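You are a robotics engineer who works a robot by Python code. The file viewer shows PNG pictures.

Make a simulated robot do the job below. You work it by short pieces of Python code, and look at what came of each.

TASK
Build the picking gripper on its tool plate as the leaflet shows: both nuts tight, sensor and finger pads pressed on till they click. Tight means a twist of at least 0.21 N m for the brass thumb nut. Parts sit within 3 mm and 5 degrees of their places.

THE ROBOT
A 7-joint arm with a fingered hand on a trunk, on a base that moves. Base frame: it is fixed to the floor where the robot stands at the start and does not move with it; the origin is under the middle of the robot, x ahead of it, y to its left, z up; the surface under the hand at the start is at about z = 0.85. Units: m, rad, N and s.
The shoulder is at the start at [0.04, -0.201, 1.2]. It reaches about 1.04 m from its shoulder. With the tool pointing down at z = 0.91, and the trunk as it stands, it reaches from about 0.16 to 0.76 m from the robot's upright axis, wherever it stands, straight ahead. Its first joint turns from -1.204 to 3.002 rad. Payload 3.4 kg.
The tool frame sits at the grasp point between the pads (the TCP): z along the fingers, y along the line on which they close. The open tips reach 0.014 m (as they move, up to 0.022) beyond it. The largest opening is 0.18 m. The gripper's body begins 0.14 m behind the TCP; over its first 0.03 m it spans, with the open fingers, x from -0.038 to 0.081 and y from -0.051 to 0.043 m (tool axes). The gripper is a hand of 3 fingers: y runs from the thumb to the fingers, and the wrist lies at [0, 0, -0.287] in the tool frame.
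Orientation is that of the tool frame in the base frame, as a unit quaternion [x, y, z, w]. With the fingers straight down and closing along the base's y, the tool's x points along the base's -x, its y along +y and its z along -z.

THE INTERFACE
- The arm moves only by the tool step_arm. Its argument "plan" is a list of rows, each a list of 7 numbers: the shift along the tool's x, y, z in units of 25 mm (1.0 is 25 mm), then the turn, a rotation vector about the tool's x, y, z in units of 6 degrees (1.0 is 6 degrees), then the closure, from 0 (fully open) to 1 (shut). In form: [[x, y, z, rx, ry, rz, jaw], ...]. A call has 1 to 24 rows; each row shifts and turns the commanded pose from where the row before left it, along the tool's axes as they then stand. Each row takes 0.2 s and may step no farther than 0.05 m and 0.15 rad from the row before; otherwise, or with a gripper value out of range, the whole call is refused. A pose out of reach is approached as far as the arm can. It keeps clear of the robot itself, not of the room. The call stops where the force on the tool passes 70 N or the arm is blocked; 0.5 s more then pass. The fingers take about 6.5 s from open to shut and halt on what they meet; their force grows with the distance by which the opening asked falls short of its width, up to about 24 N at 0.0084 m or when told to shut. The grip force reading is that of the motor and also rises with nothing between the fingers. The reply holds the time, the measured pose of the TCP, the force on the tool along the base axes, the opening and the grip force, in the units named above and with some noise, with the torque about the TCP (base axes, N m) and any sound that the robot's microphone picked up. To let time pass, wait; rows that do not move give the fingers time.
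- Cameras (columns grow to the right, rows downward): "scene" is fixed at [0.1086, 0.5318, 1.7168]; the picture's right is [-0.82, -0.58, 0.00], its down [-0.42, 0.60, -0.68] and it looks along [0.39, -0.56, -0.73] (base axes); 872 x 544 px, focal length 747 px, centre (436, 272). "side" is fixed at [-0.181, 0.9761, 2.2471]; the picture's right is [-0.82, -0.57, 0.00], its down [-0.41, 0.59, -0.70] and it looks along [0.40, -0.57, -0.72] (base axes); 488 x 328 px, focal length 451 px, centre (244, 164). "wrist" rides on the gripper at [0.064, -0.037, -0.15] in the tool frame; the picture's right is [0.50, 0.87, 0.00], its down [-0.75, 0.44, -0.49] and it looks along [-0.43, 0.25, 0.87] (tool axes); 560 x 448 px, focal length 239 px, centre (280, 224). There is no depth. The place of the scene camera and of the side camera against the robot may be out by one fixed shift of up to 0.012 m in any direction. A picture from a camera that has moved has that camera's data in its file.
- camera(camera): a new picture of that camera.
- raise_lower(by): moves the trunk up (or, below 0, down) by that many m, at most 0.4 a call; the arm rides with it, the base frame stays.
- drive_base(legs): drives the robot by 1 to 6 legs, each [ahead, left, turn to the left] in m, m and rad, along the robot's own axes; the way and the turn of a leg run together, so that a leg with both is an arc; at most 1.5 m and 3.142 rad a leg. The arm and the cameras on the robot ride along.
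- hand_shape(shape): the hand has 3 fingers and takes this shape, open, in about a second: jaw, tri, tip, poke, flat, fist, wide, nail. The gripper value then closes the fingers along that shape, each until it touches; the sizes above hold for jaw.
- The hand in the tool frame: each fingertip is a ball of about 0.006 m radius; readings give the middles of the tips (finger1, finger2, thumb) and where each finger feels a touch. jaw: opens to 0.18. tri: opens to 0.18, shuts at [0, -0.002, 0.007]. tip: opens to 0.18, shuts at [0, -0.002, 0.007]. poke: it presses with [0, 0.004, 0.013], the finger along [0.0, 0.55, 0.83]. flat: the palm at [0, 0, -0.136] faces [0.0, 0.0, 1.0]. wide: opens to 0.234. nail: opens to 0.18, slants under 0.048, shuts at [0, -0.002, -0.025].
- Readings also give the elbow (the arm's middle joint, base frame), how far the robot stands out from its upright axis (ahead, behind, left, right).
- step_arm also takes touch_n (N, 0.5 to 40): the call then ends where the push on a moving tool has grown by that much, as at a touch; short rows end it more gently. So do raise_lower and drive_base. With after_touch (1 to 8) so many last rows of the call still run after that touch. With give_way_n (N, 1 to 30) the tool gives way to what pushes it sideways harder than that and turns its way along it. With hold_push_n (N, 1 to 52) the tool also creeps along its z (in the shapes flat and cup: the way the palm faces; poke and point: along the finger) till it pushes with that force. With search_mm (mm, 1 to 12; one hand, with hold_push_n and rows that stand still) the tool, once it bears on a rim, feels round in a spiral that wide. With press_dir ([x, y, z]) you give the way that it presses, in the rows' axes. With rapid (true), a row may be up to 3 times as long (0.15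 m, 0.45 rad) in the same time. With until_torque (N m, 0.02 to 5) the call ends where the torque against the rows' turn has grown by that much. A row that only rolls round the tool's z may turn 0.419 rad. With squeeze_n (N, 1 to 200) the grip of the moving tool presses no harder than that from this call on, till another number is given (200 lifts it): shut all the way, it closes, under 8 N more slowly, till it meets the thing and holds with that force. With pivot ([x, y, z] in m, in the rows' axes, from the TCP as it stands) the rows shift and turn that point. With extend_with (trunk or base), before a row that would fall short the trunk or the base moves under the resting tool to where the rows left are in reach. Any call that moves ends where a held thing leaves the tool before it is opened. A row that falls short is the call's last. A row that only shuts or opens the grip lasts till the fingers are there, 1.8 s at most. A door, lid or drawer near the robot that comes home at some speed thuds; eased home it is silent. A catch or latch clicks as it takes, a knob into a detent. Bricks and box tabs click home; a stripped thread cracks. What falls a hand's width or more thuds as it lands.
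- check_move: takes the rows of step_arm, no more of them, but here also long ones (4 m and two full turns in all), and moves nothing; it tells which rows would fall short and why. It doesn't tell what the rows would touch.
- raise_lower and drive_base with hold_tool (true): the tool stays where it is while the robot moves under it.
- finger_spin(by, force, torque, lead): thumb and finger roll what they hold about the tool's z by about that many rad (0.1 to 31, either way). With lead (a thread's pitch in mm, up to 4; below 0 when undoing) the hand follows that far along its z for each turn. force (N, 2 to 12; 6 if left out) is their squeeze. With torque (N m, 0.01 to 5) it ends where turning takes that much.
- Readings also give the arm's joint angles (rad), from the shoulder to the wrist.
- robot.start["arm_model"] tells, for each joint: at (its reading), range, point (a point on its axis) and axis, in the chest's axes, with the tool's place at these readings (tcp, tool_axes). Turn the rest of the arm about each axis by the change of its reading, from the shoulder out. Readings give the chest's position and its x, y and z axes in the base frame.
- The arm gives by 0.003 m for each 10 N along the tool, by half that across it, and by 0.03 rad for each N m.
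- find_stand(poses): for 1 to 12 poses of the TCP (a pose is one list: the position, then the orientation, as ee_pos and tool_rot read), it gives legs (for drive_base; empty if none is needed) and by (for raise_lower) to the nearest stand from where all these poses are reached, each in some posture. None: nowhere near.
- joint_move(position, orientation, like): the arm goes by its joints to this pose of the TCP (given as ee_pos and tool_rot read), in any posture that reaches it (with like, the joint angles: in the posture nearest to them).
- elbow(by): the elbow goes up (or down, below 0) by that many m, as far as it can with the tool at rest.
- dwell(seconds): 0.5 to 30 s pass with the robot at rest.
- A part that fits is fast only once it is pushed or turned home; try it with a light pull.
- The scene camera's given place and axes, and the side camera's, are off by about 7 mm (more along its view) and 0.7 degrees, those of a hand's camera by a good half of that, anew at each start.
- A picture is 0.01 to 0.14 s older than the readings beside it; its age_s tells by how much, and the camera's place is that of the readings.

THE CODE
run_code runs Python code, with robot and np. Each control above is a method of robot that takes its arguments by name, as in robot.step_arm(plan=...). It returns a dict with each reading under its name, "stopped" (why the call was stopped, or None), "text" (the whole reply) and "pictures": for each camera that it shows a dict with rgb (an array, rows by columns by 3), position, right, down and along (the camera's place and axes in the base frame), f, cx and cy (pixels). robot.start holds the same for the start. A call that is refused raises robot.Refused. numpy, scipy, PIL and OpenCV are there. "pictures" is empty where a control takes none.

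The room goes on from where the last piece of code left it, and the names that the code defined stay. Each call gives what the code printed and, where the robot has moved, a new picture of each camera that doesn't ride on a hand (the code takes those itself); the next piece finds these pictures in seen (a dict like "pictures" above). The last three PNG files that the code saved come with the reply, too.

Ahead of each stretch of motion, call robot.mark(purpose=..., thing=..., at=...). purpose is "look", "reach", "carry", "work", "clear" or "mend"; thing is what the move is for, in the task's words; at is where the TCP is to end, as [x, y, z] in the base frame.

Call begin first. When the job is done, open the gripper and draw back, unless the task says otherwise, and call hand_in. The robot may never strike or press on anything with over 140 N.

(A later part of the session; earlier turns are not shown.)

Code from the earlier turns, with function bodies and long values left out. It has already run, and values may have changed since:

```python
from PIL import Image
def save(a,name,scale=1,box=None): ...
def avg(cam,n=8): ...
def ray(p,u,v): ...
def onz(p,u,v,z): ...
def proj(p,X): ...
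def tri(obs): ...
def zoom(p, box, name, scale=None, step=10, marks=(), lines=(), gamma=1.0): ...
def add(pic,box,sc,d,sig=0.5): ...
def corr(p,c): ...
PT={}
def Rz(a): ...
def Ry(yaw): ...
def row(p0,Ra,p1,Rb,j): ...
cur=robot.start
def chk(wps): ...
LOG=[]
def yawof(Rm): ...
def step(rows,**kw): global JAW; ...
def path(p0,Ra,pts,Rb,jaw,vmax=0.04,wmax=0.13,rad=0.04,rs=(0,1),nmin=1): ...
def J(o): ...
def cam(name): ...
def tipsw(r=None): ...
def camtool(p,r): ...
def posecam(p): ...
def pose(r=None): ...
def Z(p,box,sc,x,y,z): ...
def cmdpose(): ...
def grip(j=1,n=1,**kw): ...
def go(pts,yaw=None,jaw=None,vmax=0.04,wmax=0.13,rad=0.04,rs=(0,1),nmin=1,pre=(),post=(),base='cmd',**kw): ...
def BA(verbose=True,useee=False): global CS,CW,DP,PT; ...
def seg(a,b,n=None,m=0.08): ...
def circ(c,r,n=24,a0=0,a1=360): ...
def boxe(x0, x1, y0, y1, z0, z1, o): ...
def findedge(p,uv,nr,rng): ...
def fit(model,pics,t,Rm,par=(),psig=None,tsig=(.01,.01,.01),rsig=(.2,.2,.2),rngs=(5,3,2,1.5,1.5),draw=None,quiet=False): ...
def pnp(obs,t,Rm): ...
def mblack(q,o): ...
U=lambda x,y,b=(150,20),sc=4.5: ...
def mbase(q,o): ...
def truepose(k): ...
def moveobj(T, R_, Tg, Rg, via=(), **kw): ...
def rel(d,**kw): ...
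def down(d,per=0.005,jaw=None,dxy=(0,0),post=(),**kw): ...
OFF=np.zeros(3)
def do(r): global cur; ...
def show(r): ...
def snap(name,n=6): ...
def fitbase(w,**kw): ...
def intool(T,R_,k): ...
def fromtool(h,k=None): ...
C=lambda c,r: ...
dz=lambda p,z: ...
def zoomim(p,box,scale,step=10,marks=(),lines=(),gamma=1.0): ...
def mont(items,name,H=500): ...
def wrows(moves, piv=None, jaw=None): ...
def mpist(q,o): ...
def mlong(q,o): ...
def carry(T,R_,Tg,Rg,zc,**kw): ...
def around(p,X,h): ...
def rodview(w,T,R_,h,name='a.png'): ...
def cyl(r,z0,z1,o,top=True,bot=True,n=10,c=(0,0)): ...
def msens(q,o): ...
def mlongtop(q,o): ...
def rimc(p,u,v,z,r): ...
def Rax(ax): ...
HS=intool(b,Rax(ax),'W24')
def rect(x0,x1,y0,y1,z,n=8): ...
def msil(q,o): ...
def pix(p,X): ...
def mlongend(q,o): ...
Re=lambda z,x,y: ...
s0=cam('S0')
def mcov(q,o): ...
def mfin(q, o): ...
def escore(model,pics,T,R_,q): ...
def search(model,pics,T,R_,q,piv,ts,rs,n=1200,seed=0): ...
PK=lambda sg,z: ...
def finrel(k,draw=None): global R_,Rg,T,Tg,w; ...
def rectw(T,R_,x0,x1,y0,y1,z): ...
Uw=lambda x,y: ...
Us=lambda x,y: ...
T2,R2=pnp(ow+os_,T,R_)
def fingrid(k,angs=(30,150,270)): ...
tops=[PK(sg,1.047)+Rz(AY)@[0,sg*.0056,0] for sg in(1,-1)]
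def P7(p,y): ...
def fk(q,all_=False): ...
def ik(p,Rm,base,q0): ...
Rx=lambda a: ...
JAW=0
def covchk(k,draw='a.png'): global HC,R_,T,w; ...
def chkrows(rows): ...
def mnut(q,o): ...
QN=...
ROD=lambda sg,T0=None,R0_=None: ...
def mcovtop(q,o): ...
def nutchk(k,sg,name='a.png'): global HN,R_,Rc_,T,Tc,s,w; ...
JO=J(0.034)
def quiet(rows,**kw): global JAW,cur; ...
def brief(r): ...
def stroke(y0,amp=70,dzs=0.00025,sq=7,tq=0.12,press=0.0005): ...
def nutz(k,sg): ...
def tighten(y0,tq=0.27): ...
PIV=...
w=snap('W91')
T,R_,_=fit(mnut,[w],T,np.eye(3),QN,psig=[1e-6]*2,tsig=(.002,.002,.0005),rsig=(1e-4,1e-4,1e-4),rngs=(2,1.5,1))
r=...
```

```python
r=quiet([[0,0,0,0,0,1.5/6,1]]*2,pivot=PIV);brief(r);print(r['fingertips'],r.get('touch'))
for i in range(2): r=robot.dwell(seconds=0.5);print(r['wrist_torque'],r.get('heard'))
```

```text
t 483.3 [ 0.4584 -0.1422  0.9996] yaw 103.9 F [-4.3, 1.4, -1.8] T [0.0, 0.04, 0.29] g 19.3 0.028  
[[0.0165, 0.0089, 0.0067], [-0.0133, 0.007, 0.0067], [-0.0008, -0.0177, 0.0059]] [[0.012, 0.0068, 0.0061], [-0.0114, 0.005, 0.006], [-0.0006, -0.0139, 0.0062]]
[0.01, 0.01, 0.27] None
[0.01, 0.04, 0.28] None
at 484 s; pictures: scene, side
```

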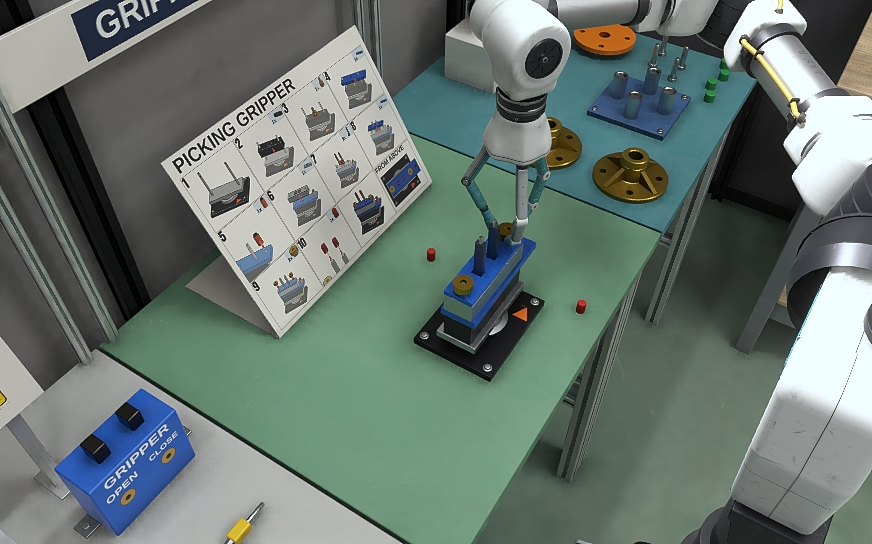

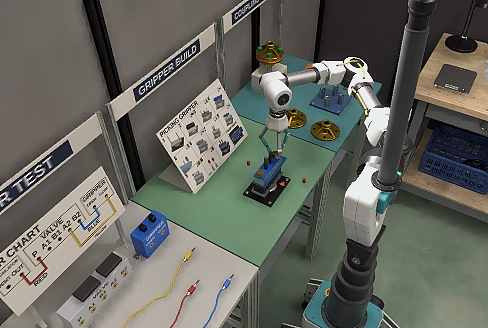

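```python
robot.mark(purpose='clear',thing='second brass thumb nut',at=[0.461,-0.1436,1.07])
step([[0,0,0,0,0,0,J(0.038)]],squeeze_n=200)
PF=PT['padF']+[0,-.001,0]
robot.mark(purpose='reach',thing='first finger pad',at=[PF[0],PF[1],0.868])
go([[None,-.146,1.08],[PF[0],PF[1],1.07],[PF[0],PF[1],0.90]],118,lambda u:J(0.038) if u<.15 else J(0.026),vmax=0.03,rad=0.03,rs=(0.2,0.9))
w=snap('W92');s=snap('S92')
def mpad(q,o): return cyl(q[0],0,q[1],o,n=8)
T,R_,QP=fit(mpad,[w,s0],np.r_[PF[:2],.8503],np.eye(3),[.006,.0175],tsig=(.002,.002,.0002),rsig=(1e-4,1e-4,1e-4),rngs=(3,2,1.5,1))
T,R_,_=fit(mpad,[w],T,np.eye(3),QP,psig=[1e-6]*2,tsig=(.002,.002,.0002),rsig=(1e-4,1e-4,1e-4),rngs=(2,1.5,1))
mont([(w,around(w,dz(T,.01),16),dict(lines=[C(T,QP[0]),C(dz(T,QP[1]),QP[0])])),(s,(435,205,545,305),dict(gamma=.6,lines=[C(t,.0021) for t in tops]))],'a.png',560)
```

```text
t 486.5 pos [ 0.4585 -0.1426  0.9991] yaw 104.27 z [-0.0062  0.0037] F [-0.8, -0.1, 0.6] T [0.0, 0.0, -0.02] open 0.0373 grip 0.1 stop None
   tips [[0.0221, 0.0119, 0.0073], [-0.0211, 0.0119, 0.0073], [0.0008, -0.0241, 0.008]] q [1.813, 0.845, -1.539, 1.897, -1.407, 1.688, 0.822]
    mean force : [-0.85, 0.34, 0.17]
t 490.2 pos [ 0.5967 -0.1544  0.8991] yaw 117.68 z [-0.0018 -0.003 ] F [0.1, -0.4, -0.3] T [0.01, 0.0, 0.01] open 0.0243 grip 0.0 stop None
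   tips [[0.0156, 0.0087, 0.0081], [-0.0165, 0.0091, 0.0081], [-0.0004, -0.0211, 0.0073]] q [1.658, 0.689, -1.609, 1.447, -1.559, 1.55, 0.279]
   err mm [-0.3439 -0.9761 -0.9   ]
fit [ 0.5968 -0.1529  0.8502] rot deg [0. 0. 0.] par [0.0067 0.0175] sd [0.06 0.05 0.17 0.1  0.1  0.1  0.04 0.24] med 0.13 n 119
fit [ 0.5968 -0.1529  0.8502] rot deg [ 0.  0. -0.] par [0.0067 0.0175] sd [0.09 0.07 0.19 0.1  0.1  0.1  0.   0.  ] med 0.05 n 56
at 490 s; pictures: scene, side, a.png
```

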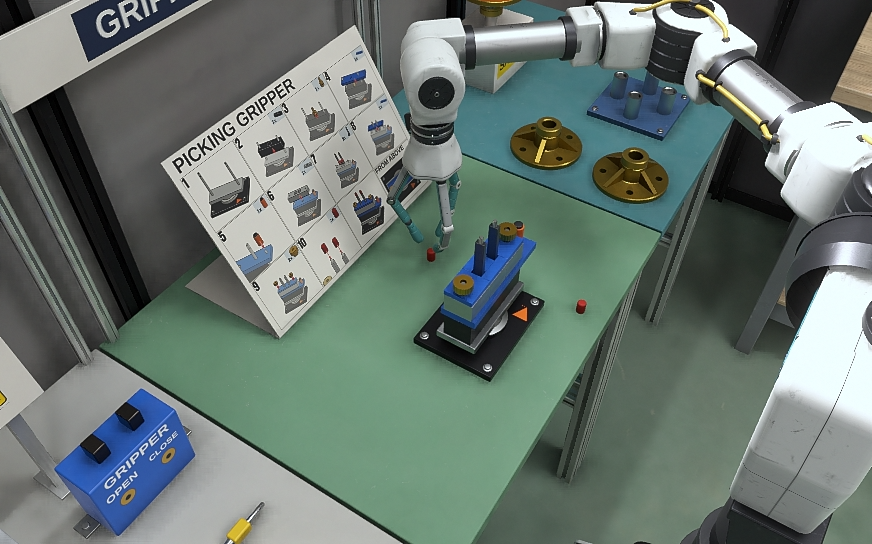

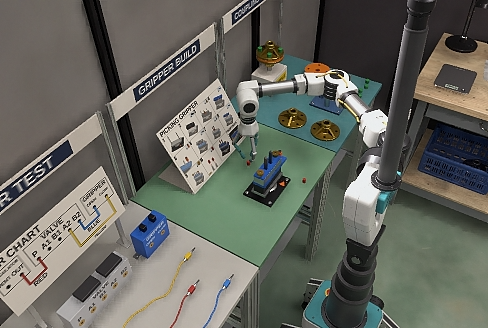

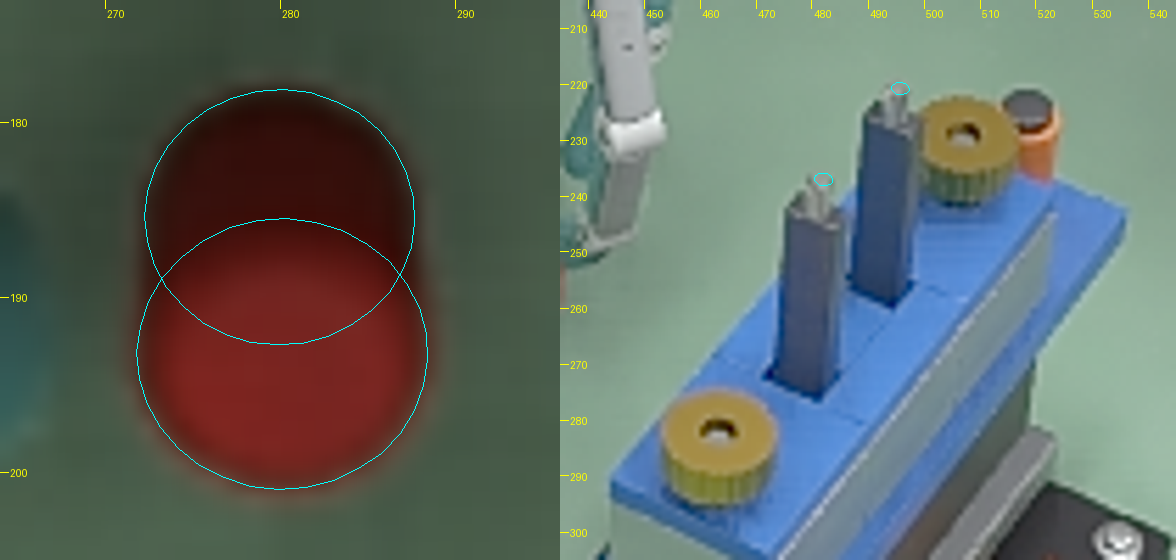

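```python
import inspect
print(pose()); print(T,R_,QP,tops,PT['padN'])
```

```text
(array([ 0.5967, -0.1544,  0.8991]), array([[ 0.4646, -0.8855, -0.0018],
       [-0.8855, -0.4646, -0.003 ],
       [ 0.0018,  0.003 , -1.    ]]))
[ 0.5968 -0.1529  0.8502] [[ 1. -0. -0.]
 [ 0.  1. -0.]
 [ 0.  0.  1.]] [0.0067 0.0175] [array([ 0.4569, -0.0668,  1.047 ]), array([ 0.4589, -0.1032,  1.047 ])] [ 0.3489 -0.1958  0.8677]
at 490 s; pictures: none, as the robot has not moved
```

```python
w=snap('W93');s=snap('S93')
Image.fromarray(w['rgb'].astype(np.uint8)).resize((1120,896),Image.BICUBIC).save('w.png')
Image.fromarray(s['rgb'].astype(np.uint8)).resize((1744,1088),Image.BICUBIC).save('s.png')
mont([(w,around(w,T+[0,0,.01],25),dict(gamma=.7)),(s,around(s,T+[0,0,.01],20),dict(gamma=.7)),(s,around(s,PT['padN'],20),dict(gamma=.7))],'a.png',500)
print(cur['fingertips'],tipsw(),JAW,OFF)
print(cur['text'])
```

```text
[[0.0156, 0.0087, 0.0081], [-0.0165, 0.0091, 0.0081], [-0.0004, -0.0211, 0.0073]] [[ 0.5962 -0.1723  0.8911]
 [ 0.581  -0.144   0.891 ]
 [ 0.6152 -0.1443  0.8917]] 0.8555555555555556 [0. 0. 0.]
clock: 490.2
ee_pos: [0.5967, -0.1544, 0.8991]
tool_rot: [0.856, -0.517, -0.002, 0.002]
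contact_force: [0.1, -0.4, -0.3]
wrist_torque: [0.01, 0.0, 0.01]
opening: 0.0243
grasp_force: 0.0
shape: tip
fingertips: [[0.0156, 0.0087, 0.0081], [-0.0165, 0.0091, 0.0081], [-0.0004, -0.0211, 0.0073]]
joint angles: [1.658, 0.689, -1.609, 1.447, -1.559, 1.55, 0.279]
elbow: [0.3609, -0.4198, 1.2021]
joints allow a turn about the tool's z of: [2.618, -3.142]
trunk travel left (down, up): [-0.302, 0.24]
robot x, y, heading: [0.0012, -0.0016, 0.003]
stands out: [0.691, 0.255, 0.238, 0.5]
chest position: [0.0259, -0.0048, 1.1937]
chest axes: [[0.9972, 0.0064, -0.0743], [-0.0061, 1.0, 0.0041], [0.0743, -0.0036, 0.9972]]
at 490 s; pictures: w.png, s.png, a.png
```

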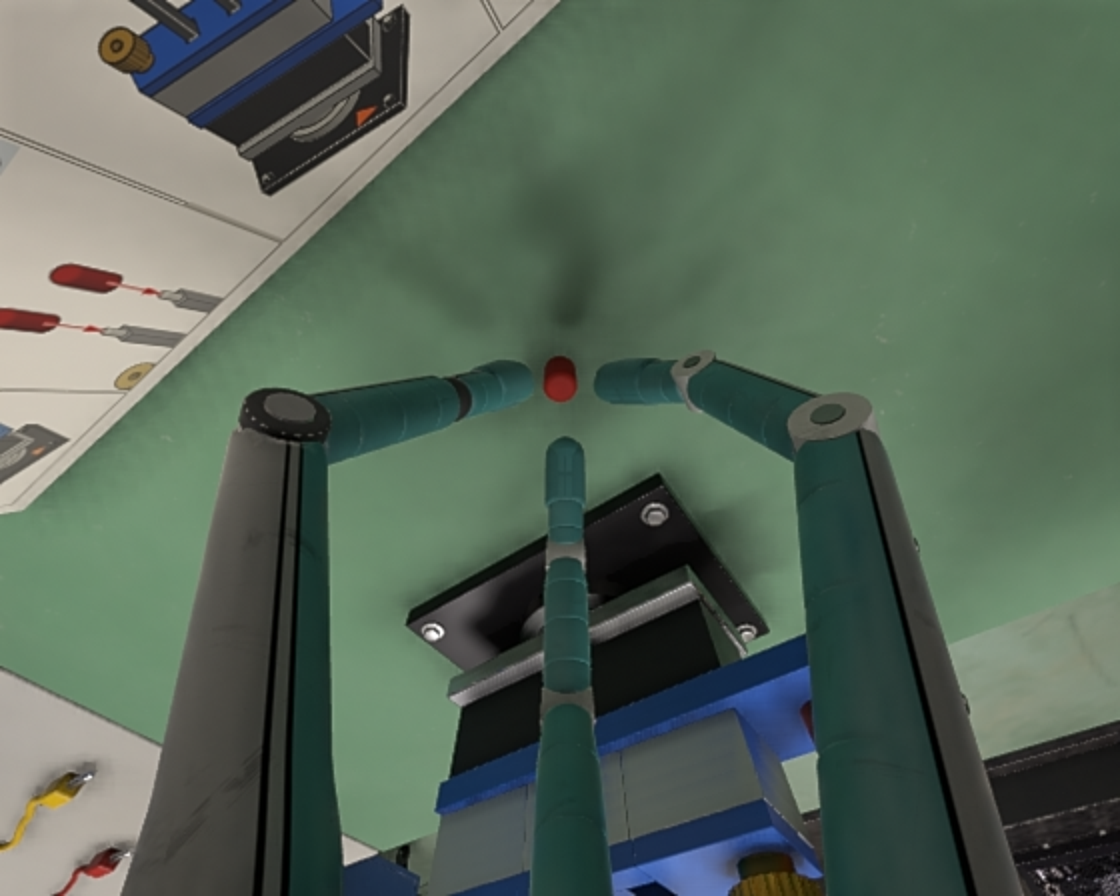

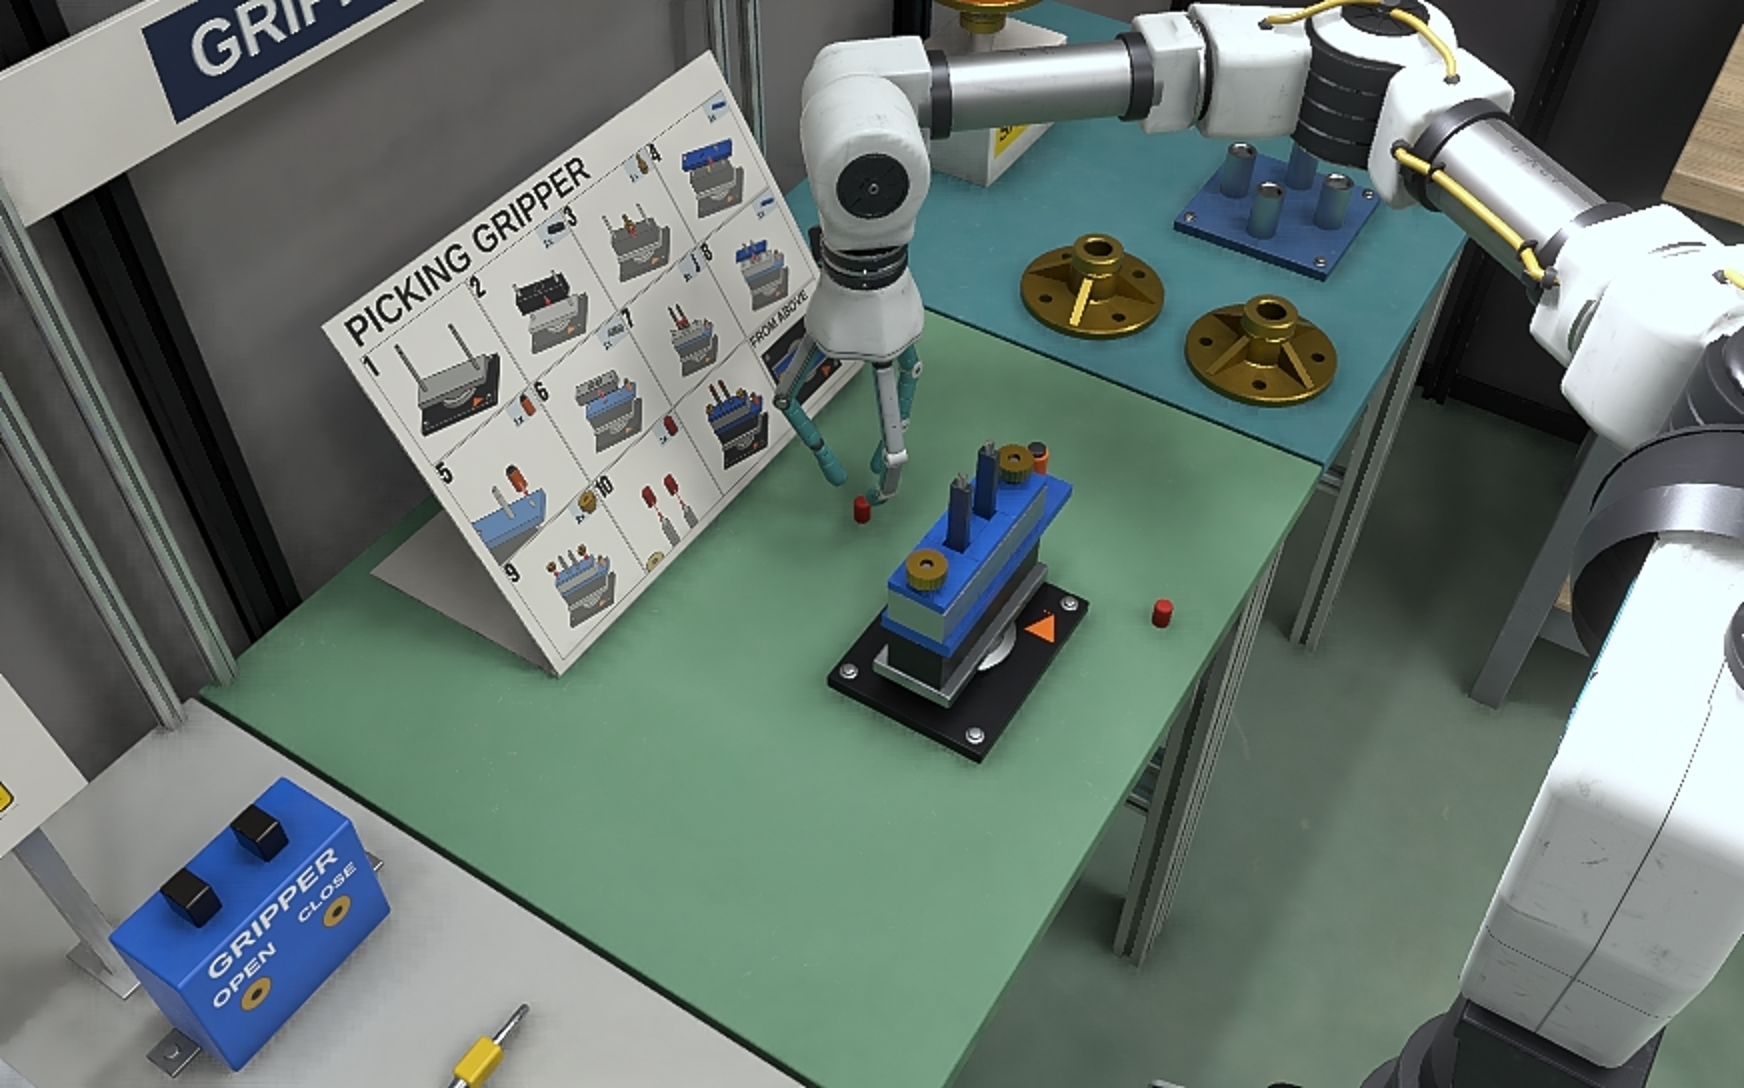

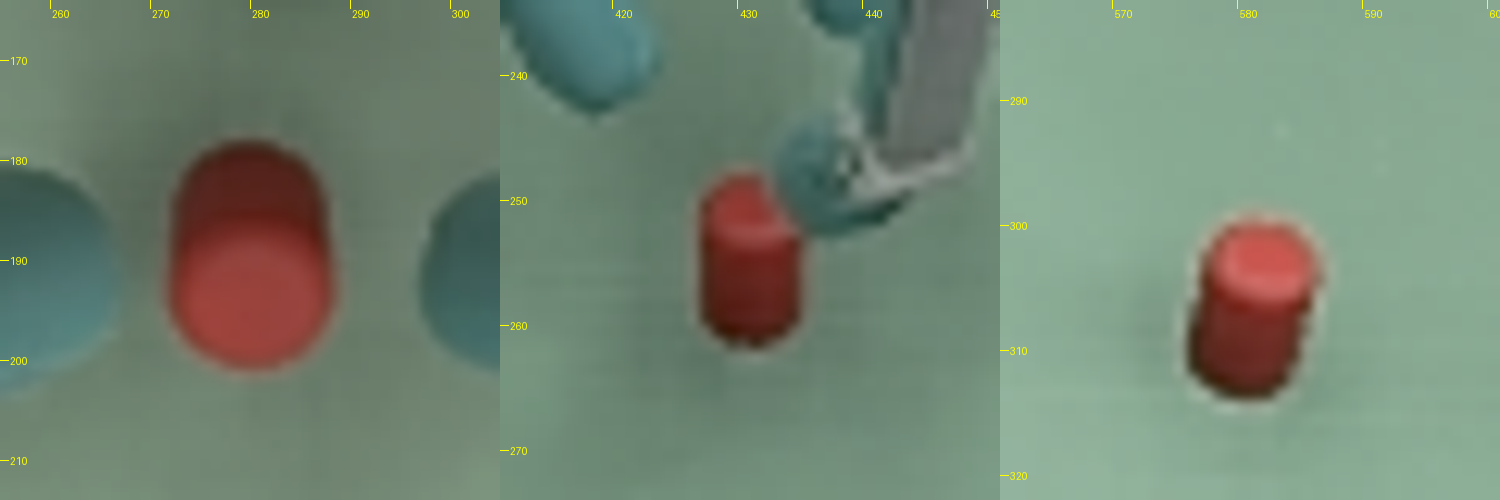

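```python
def circ(ft):
    ft=np.array(ft)[:,:2];A=2*(ft[1:]-ft[0]);b=(ft[1:]**2).sum(1)-(ft[0]**2).sum();c=np.linalg.solve(A,b);return c,np.linalg.norm(ft[0]-c)
for i,r in enumerate(LOG):
    if r.get('shape')=='tip' and r['opening']<0.03:
        c,rr=circ(r['fingertips']);print(i,r['clock'],r['ee_pos'],r['opening'],r['grasp_force'],r['contact_force'],np.round(c*1000,1),round(rr*1000,1),[f[2] for f in r['fingertips']])
print(intool(T,R_,'W93'))
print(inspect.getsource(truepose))
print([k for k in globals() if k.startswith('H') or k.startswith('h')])
```

```text
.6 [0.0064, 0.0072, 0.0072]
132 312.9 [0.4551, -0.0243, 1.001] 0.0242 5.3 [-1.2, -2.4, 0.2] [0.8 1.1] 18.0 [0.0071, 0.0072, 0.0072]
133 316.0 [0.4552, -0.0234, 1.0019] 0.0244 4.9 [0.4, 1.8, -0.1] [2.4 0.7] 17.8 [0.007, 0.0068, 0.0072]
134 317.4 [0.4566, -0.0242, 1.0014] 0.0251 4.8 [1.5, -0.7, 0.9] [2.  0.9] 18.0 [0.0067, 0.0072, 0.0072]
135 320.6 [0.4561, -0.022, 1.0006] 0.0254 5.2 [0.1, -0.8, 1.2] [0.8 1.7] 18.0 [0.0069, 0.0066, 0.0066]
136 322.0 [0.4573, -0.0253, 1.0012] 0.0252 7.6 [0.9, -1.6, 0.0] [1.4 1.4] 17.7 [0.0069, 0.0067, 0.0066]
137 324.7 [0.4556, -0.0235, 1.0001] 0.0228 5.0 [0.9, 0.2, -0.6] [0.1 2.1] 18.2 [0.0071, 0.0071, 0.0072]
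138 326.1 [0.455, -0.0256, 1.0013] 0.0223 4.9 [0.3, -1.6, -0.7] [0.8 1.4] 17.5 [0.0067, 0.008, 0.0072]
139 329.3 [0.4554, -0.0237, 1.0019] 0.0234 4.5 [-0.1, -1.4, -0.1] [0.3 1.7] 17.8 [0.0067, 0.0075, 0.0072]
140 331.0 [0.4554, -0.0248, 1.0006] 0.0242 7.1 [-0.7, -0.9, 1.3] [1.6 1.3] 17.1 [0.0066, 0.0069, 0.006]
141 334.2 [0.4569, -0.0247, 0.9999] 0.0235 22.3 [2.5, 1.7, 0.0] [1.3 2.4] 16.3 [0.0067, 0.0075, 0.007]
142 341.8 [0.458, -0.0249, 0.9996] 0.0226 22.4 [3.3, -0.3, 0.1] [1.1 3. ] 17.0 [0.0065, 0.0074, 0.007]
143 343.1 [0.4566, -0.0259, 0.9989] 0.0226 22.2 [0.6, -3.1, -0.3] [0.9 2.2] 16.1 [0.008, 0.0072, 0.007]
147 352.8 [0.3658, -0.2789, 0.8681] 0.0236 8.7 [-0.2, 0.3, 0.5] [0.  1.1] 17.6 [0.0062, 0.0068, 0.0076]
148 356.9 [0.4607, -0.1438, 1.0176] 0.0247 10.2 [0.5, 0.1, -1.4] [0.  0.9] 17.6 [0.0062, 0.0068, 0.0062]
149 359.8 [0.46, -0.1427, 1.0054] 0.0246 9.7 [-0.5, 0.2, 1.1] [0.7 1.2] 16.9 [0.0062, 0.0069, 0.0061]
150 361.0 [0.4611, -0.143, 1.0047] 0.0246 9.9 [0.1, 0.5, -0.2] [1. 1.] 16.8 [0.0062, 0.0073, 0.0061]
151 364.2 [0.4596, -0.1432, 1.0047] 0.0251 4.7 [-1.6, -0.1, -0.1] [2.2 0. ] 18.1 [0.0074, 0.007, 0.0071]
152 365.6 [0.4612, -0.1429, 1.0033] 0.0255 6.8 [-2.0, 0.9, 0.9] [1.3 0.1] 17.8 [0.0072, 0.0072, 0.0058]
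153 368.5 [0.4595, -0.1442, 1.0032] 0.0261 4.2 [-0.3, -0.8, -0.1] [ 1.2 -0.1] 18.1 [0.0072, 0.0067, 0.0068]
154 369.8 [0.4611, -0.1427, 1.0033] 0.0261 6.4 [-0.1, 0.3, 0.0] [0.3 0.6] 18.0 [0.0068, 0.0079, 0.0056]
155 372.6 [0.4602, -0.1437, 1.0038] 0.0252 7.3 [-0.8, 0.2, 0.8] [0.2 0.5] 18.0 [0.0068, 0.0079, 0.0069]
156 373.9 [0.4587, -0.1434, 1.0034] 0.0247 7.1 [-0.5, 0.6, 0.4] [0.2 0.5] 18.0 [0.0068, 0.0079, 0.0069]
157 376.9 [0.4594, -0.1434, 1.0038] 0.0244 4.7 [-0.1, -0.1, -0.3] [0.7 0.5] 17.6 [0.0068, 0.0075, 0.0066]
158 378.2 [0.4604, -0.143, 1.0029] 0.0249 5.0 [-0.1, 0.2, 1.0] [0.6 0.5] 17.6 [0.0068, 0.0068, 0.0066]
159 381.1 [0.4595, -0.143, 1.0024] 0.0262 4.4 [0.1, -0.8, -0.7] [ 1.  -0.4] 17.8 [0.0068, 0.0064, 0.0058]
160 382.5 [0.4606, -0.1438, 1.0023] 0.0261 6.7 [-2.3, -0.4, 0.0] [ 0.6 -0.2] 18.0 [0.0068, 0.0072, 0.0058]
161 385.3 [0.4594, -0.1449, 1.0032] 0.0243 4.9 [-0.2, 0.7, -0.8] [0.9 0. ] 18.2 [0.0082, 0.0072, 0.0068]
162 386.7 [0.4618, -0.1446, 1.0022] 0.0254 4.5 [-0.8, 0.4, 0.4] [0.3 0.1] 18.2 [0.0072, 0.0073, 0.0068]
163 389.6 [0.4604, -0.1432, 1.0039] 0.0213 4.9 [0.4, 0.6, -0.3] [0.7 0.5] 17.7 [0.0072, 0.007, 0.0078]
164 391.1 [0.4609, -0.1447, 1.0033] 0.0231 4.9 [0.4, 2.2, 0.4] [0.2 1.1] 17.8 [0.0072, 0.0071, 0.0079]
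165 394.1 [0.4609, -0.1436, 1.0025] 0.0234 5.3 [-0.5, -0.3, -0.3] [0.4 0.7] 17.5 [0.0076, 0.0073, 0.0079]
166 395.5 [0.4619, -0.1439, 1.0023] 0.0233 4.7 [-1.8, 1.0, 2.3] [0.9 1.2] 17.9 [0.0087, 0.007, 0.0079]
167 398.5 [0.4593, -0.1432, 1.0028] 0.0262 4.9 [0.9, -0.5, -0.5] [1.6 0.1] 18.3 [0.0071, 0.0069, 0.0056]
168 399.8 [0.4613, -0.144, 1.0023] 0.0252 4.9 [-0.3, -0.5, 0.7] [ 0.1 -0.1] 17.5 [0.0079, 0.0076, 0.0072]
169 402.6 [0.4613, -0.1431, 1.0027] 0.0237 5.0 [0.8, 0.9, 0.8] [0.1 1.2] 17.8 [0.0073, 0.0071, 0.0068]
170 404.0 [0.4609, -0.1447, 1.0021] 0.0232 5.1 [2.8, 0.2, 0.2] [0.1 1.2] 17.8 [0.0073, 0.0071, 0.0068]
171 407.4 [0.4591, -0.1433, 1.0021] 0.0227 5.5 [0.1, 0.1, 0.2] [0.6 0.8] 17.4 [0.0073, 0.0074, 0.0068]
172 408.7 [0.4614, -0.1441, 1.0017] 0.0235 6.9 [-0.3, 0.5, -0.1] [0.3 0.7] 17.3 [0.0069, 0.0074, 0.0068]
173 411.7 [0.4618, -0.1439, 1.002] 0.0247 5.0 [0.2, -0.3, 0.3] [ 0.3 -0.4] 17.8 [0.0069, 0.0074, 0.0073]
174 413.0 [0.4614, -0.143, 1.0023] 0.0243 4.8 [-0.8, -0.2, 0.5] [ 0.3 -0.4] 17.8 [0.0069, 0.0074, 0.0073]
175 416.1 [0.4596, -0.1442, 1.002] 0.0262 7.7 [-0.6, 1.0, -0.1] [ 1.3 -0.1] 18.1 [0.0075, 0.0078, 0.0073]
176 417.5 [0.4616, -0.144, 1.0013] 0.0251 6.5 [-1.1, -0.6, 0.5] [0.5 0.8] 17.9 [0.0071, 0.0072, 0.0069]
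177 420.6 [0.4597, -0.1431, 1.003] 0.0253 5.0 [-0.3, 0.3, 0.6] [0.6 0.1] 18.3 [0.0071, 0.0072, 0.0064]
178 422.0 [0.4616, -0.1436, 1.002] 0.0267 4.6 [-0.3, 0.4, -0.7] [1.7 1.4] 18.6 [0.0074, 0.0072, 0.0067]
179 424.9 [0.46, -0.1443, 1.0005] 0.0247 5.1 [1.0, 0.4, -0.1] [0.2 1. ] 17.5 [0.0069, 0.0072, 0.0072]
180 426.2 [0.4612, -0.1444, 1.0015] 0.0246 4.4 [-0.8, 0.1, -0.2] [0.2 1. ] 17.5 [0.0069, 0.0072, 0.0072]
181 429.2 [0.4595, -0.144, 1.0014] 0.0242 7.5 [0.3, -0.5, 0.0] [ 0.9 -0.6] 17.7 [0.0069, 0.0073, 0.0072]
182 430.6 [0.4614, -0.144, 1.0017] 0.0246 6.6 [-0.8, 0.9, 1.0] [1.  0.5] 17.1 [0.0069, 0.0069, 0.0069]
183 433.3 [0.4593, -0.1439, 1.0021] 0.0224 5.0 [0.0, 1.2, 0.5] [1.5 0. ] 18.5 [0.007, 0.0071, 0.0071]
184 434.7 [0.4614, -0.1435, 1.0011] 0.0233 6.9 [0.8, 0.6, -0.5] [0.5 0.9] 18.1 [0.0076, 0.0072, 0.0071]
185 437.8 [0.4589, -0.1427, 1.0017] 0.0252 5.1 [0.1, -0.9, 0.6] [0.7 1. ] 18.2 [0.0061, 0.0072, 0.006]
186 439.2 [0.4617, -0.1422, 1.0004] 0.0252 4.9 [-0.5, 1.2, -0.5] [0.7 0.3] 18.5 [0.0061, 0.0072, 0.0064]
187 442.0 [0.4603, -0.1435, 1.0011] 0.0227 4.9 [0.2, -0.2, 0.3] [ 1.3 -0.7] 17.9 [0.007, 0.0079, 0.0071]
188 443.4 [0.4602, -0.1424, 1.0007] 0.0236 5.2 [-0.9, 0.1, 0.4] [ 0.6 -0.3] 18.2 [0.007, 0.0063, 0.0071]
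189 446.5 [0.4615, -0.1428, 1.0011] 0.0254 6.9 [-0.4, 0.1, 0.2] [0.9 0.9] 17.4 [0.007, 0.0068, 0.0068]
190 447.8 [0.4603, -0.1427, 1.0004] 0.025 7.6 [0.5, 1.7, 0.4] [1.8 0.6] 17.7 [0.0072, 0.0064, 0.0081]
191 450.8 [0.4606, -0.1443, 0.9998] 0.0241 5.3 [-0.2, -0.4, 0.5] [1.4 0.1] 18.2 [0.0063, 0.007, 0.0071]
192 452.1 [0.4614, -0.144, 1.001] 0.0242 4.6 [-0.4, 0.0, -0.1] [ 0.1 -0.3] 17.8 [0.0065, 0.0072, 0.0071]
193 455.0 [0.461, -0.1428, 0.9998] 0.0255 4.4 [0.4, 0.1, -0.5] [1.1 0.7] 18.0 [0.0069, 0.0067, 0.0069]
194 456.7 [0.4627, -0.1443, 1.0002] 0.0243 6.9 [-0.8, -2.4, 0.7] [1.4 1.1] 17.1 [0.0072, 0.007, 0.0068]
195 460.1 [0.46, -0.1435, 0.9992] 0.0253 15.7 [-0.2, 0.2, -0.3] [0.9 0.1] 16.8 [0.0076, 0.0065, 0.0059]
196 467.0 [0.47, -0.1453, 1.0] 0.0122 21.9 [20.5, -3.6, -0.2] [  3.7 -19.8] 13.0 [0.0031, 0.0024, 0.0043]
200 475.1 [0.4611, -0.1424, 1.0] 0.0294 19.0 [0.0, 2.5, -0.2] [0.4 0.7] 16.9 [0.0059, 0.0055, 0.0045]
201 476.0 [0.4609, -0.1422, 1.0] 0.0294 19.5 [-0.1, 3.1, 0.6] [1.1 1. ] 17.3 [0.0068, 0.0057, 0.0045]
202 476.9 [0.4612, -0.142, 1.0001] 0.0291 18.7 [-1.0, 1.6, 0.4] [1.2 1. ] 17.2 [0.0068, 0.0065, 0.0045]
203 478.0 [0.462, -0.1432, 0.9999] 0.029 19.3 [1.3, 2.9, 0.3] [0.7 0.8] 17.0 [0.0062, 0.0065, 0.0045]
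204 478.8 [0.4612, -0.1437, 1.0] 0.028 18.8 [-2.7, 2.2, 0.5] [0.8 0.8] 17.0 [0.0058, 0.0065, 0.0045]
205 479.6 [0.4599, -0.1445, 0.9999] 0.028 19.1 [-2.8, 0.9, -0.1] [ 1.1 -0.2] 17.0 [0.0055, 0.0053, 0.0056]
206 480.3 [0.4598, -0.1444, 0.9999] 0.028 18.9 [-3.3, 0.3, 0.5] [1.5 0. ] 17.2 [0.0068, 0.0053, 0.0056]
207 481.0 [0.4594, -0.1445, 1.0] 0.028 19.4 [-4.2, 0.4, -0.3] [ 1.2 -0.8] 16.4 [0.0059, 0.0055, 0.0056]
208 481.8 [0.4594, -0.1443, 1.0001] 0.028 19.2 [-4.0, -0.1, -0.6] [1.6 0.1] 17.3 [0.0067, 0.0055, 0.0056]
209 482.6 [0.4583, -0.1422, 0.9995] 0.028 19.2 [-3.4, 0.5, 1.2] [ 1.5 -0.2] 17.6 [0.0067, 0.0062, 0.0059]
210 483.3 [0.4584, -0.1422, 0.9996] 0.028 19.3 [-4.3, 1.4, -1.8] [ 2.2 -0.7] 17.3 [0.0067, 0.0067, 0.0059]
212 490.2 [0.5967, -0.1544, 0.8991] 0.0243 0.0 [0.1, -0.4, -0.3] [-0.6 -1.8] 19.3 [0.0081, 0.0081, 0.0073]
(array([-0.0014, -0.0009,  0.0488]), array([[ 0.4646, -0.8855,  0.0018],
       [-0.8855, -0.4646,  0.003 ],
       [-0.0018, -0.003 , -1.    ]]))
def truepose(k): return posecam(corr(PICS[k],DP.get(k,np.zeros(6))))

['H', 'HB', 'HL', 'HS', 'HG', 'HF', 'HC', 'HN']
at 490 s; pictures: none, as the robot has not moved
```

```python
for i,r in enumerate(LOG[:80]):
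    if r.get('shape')=='tip' and r['opening']<0.03:
        c,rr=circ(r['fingertips']);print(i,r['clock'],r['ee_pos'],r['opening'],r['grasp_force'],r['contact_force'],np.round(c*1000,1),round(rr*1000,1),[f[2] for f in r['fingertips']],r['stopped'],r.get('heard'))
print(HS)
mont([(s,around(s,(tops[0]+tops[1])/2,20),dict(gamma=.7)),(s,around(s,(tops[0]+tops[1])/2,20),dict(gamma=.7,marks=tops))],'a.png',700)
```

```text
(array([0.0021, 0.0011, 0.0246]), array([[ 0.4681, -0.8836, -0.0057],
       [-0.8829, -0.468 ,  0.0386],
       [-0.0368, -0.013 , -0.9992]]))
at 490 s; pictures: a.png
```

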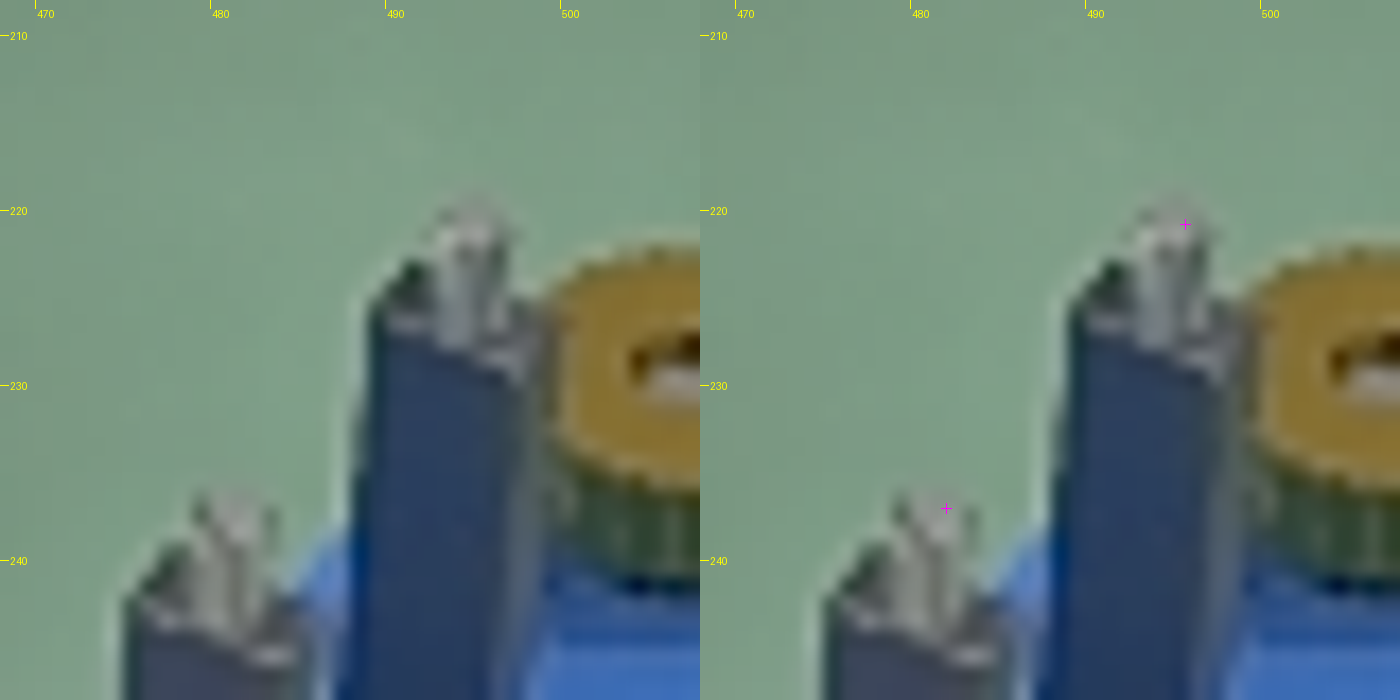

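```python
for i,r in enumerate(LOG[:70]):
    if r['opening']<0.03 and 'fingertips' in r:
        c,rr=circ(r['fingertips']);print(i,r.get('shape'),r['clock'],r['ee_pos'],r['opening'],r['grasp_force'],r['contact_force'],np.round(c*1000,1),round(rr*1000,1),[f[2] for f in r['fingertips']],r['stopped'],r.get('heard'))
```

```text
15 jaw 32.7 [0.5692, -0.0259, 0.9013] 0.0275 0.1 [-0.7, 0.1, -1.2] [-0.4  0.2] 19.7 [0.0071, 0.0065, 0.0071] None None
16 jaw 34.3 [0.5698, -0.0249, 0.901] 0.0094 10.4 [0.1, 0.0, -0.3] [-0.   2.6] 9.9 [0.0072, 0.0068, 0.0064] None None
17 jaw 37.6 [0.459, -0.0854, 0.9874] 0.009 10.3 [0.1, 0.4, -1.0] [0.3 1.2] 10.1 [0.0072, 0.007, 0.0072] None None
18 jaw 40.2 [0.4589, -0.0847, 0.9435] 0.0091 10.2 [0.1, 0.1, 1.3] [-0.   2.2] 10.0 [0.0072, 0.0063, 0.007] None None
19 jaw 41.8 [0.4592, -0.0849, 0.9445] 0.0248 16.1 [3.0, -0.3, 3.2] [-0.3 -2.9] 14.5 [0.0045, 0.0049, 0.007] None None
31 jaw 73.7 [0.3876, -0.3625, 0.8746] 0.0152 17.5 [0.5, 0.2, -0.1] [0.6 2.2] 12.1 [0.0059, 0.0073, 0.0063] None None
32 jaw 77.2 [0.4649, -0.1836, 0.9921] 0.0159 17.9 [0.5, 0.4, -0.1] [0.7 2.1] 12.0 [0.0059, 0.0062, 0.0063] None None
33 jaw 78.4 [0.4639, -0.1803, 0.9804] 0.0158 18.7 [0.6, 0.0, 0.1] [0.7 2.1] 12.0 [0.0059, 0.0062, 0.0063] None None
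34 jaw 81.1 [0.4639, -0.1813, 0.9687] 0.0154 17.9 [-0.4, 0.0, -0.1] [0.7 2.1] 12.0 [0.0059, 0.0062, 0.0063] stopped in row 11: the force on the tool changed by as much as was asked; the commanded pose now lies on the row's line, as far along as the tool got snap
35 jaw 82.2 [0.464, -0.1812, 0.9702] 0.0154 17.6 [-0.4, 0.8, -2.3] [0.7 2.1] 12.0 [0.0059, 0.0062, 0.0063] None None
45 jaw 105.5 [0.4698, -0.3196, 0.9014] 0.0267 0.0 [0.1, 0.0, -0.1] [-0.3  0.1] 19.4 [0.0072, 0.0074, 0.0063] None None
46 jaw 107.1 [0.4717, -0.3213, 0.9016] 0.0164 10.2 [0.6, -0.5, -0.2] [-0.2 -3.4] 8.5 [0.0034, 0.0038, 0.0057] None None
47 jaw 111.5 [0.4551, -0.0716, 1.0376] 0.0159 10.2 [-0.4, 0.1, -1.6] [ 0.8 -3.1] 8.8 [0.0041, 0.0038, 0.0057] None None
48 jaw 112.3 [0.4575, -0.0703, 1.0298] 0.0159 10.3 [-0.3, 0.4, -1.6] [ 0.8 -3.1] 8.8 [0.0041, 0.0038, 0.0057] None None
49 jaw 115.1 [0.4574, -0.0693, 1.0058] 0.0152 10.5 [0.3, -0.1, -1.3] [ 0.3 -2.2] 8.5 [0.005, 0.0051, 0.0058] stopped in row 11: the force on the tool changed by as much as was asked; the commanded pose now lies on the row's line, as far along as the tool got None
52 jaw 121.9 [0.5655, -0.2916, 0.9014] 0.028 0.0 [0.2, 0.1, -0.3] [ 0.4 -0.9] 20.4 [0.007, 0.0067, 0.0073] None None
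53 jaw 123.5 [0.5656, -0.2903, 0.9012] 0.008 7.2 [0.7, -0.4, -0.5] [ 0.6 -1.3] 9.5 [0.0057, 0.006, 0.0069] None None
54 jaw 128.5 [0.4591, -0.1025, 1.0386] 0.0072 9.9 [0.3, 0.5, -1.4] [-2.5 -1.2] 7.9 [0.0057, 0.0064, 0.0069] None None
55 jaw 130.3 [0.4521, -0.1036, 1.0304] 0.0065 10.2 [0.1, -0.5, -1.4] [-1.2 -0.8] 8.1 [0.006, 0.0073, 0.0069] None None
56 jaw 133.3 [0.452, -0.1018, 1.0094] 0.0068 9.9 [2.3, 0.5, -2.7] [-0.5 -0.9] 8.0 [0.0062, 0.0075, 0.0069] stopped in row 13: the force on the tool changed by as much as was asked; the commanded pose now lies on the row's line, as far along as the tool got None
at 490 s; pictures: none, as the robot has not moved
```

```python
tg=np.array([T[0],T[1],0.868])-Ry(118)@np.array([0.0005,0.0005,0]);print(tg)
robot.mark(purpose='reach',thing='first finger pad',at=[float(x) for x in tg])
go(tg,118,vmax=0.015)
w=snap('W94');s=snap('S94')
T2,R2,_=fit(mpad,[w],T,R_,QP,psig=[1e-6]*2,tsig=(.002,.002,1e-5),rsig=(1e-5,)*3,rngs=(3,2,1.5,1.5),draw='b.png')
print(intool(T2,R2,'W94')[0],circ(cur['fingertips']))
mont([(w,around(w,T+[0,0,.01],45),dict(gamma=.7)),(s,around(s,T+[0,0,.01],25),dict(gamma=.7))],'a.png',600)
```

```text
[ 0.597  -0.1522  0.868 ]
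t 491.3 pos [ 0.5965 -0.1536  0.8671] yaw 118.29 z [-0.0041 -0.0032] F [-0.6, -0.4, 0.5] T [-0.02, -0.01, -0.01] open 0.0243 grip 0.1 stop None
   tips [[0.0156, 0.0087, 0.0081], [-0.0165, 0.0091, 0.0081], [-0.0004, -0.0211, 0.0073]] q [1.614, 0.684, -1.621, 1.442, -1.587, 1.504, 0.272]
   err mm [-0.5004 -1.3695 -0.9   ]
Traceback (most recent call last):
  File "code123", line 5, in <module>
    T2,R2,_=fit(mpad,[w],T,R_,QP,psig=[1e-6]*2,tsig=(.002,.002,1e-5),rsig=(1e-5,)*3,rngs=(3,2,1.5,1.5),draw='b.png')
            ~~~^^^^^^^^^^^^^^^^^^^^^^^^^^^^^^^^^^^^^^^^^^^^^^^^^^^^^^^^^^^^^^^^^^^^^^^^^^^^^^^^^^^^^^^^^^^^^^^^^^^^^
  File "code20", line 37, in fit
    o=R_.T@(p['position']-T);E=np.vstack(model(q,o));X=E[:,:3]@R_.T+T
                                         ~~~~~^^^^^
  File "code117", line 8, in mpad
    def mpad(q,o): return cyl(q[0],0,q[1],o,n=8)
                          ~~~^^^^^^^^^^^^^^^^^^^
  File "code42", line 11, in cyl
    if top: E.append(circ((*c,z1),r,32))
                     ~~~~^^^^^^^^^^^^^^
TypeError: circ() takes 1 positional argument but 3 were given
at 491 s; pictures: scene, side
```

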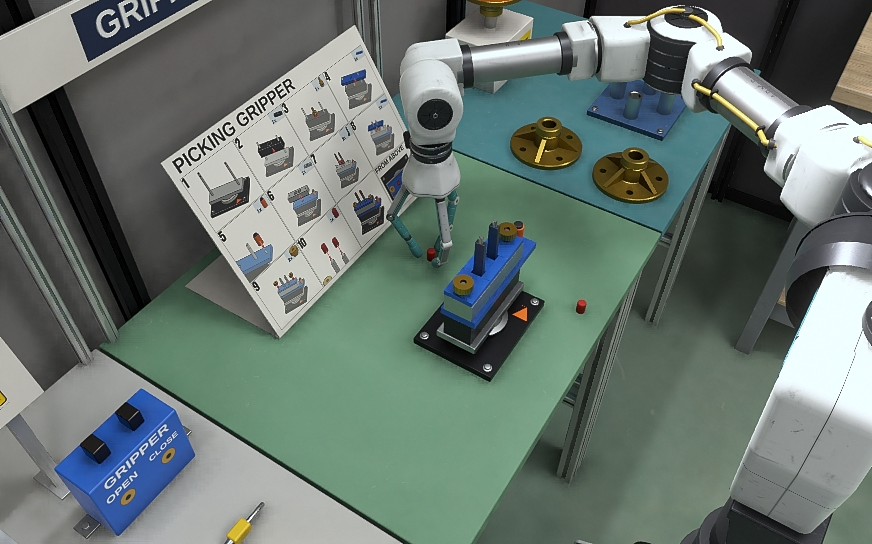

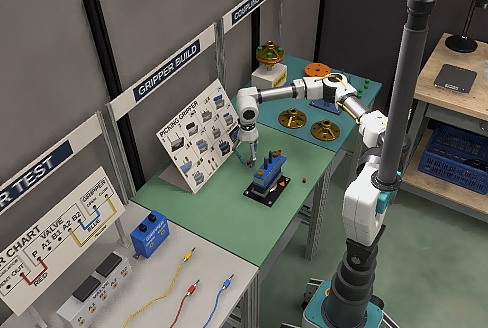

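```python
ccen=circ
def circ(c,r,n=24,a0=0,a1=360):
    a=np.radians(np.linspace(a0,a1,n,endpoint=(a1-a0)<360));return np.c_[c[0]+r*np.cos(a),c[1]+r*np.sin(a),c[2]+0*a,-np.sin(a),np.cos(a),0*a]
T2,R2,_=fit(mpad,[w],T,R_,QP,psig=[1e-6]*2,tsig=(.002,.002,1e-5),rsig=(1e-5,)*3,rngs=(3,2,1.5,1.5),draw='b.png')
print(intool(T2,R2,'W94')[0],ccen(cur['fingertips']))
mont([(w,around(w,T+[0,0,.01],45),dict(gamma=.7,marks=list(tipsw()))),(s,around(s,T+[0,0,.01],25),dict(gamma=.7))],'a.png',600)
```

```text
fit [ 0.5971 -0.1545  0.8502] rot deg [ 0.  0. -0.] par [0.0067 0.0175] sd [0.07 0.05 0.01 0.01 0.01 0.01 0.   0.  ] med 0.18 n 57
[ 0.0011 -0.0002  0.0169] (array([-0.0006, -0.0018]), np.float64(0.01929464940078077))
at 491 s; pictures: b.png, a.png
```

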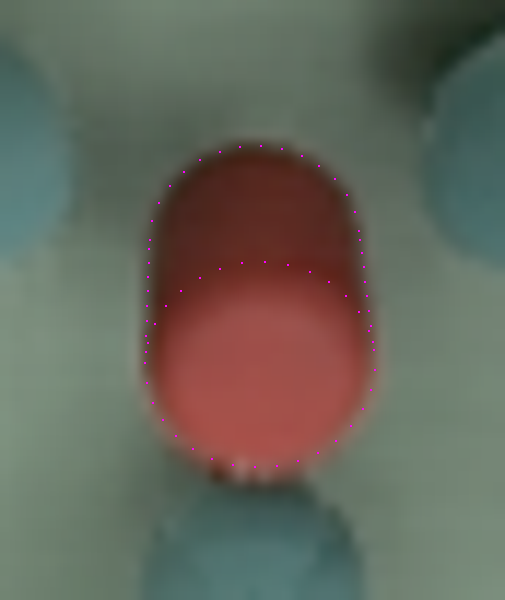

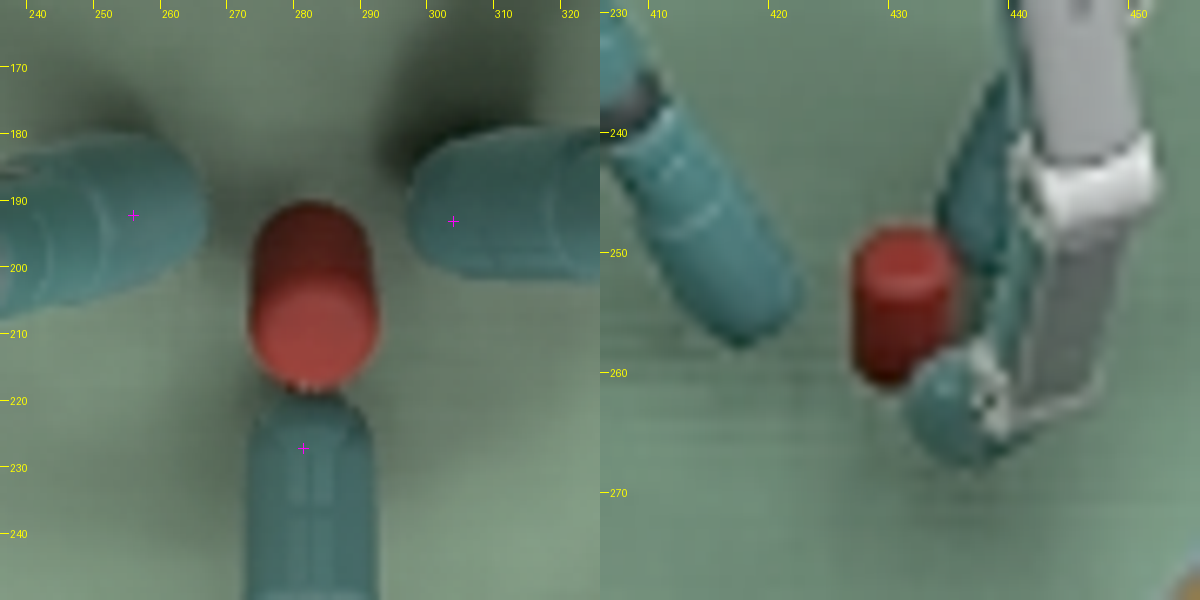

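```python
grip(1,2,squeeze_n=7)
w=snap('W95');s=snap('S95')
mont([(w,around(w,T+[0,0,.01],30),dict(gamma=.7,marks=list(tipsw()))),(s,around(s,T+[0,0,.01],20),dict(gamma=.7))],'a.png',600)
print(ccen(cur['fingertips']))
```

```text
t 492.6 pos [ 0.5965 -0.1536  0.8671] yaw 118.28 z [-0.0038 -0.0032] F [-0.2, -0.4, -0.6] T [0.01, 0.03, 0.02] open 0.0111 grip 7.0 stop None
   tips [[0.0093, 0.0047, 0.0065], [-0.008, 0.0054, 0.0071], [0.0006, -0.0117, 0.0069]] q [1.613, 0.684, -1.621, 1.442, -1.587, 1.504, 0.272]
    mean force : [0.11, 0.08, 0.19]
    touch : [[0.006, 0.0027, 0.0063], [-0.0055, 0.003, 0.0069], [-0.0002, -0.0082, 0.0062]]
(array([ 0.0004, -0.0011]), np.float64(0.010614683731993289))
at 493 s; pictures: scene, side, a.png
```

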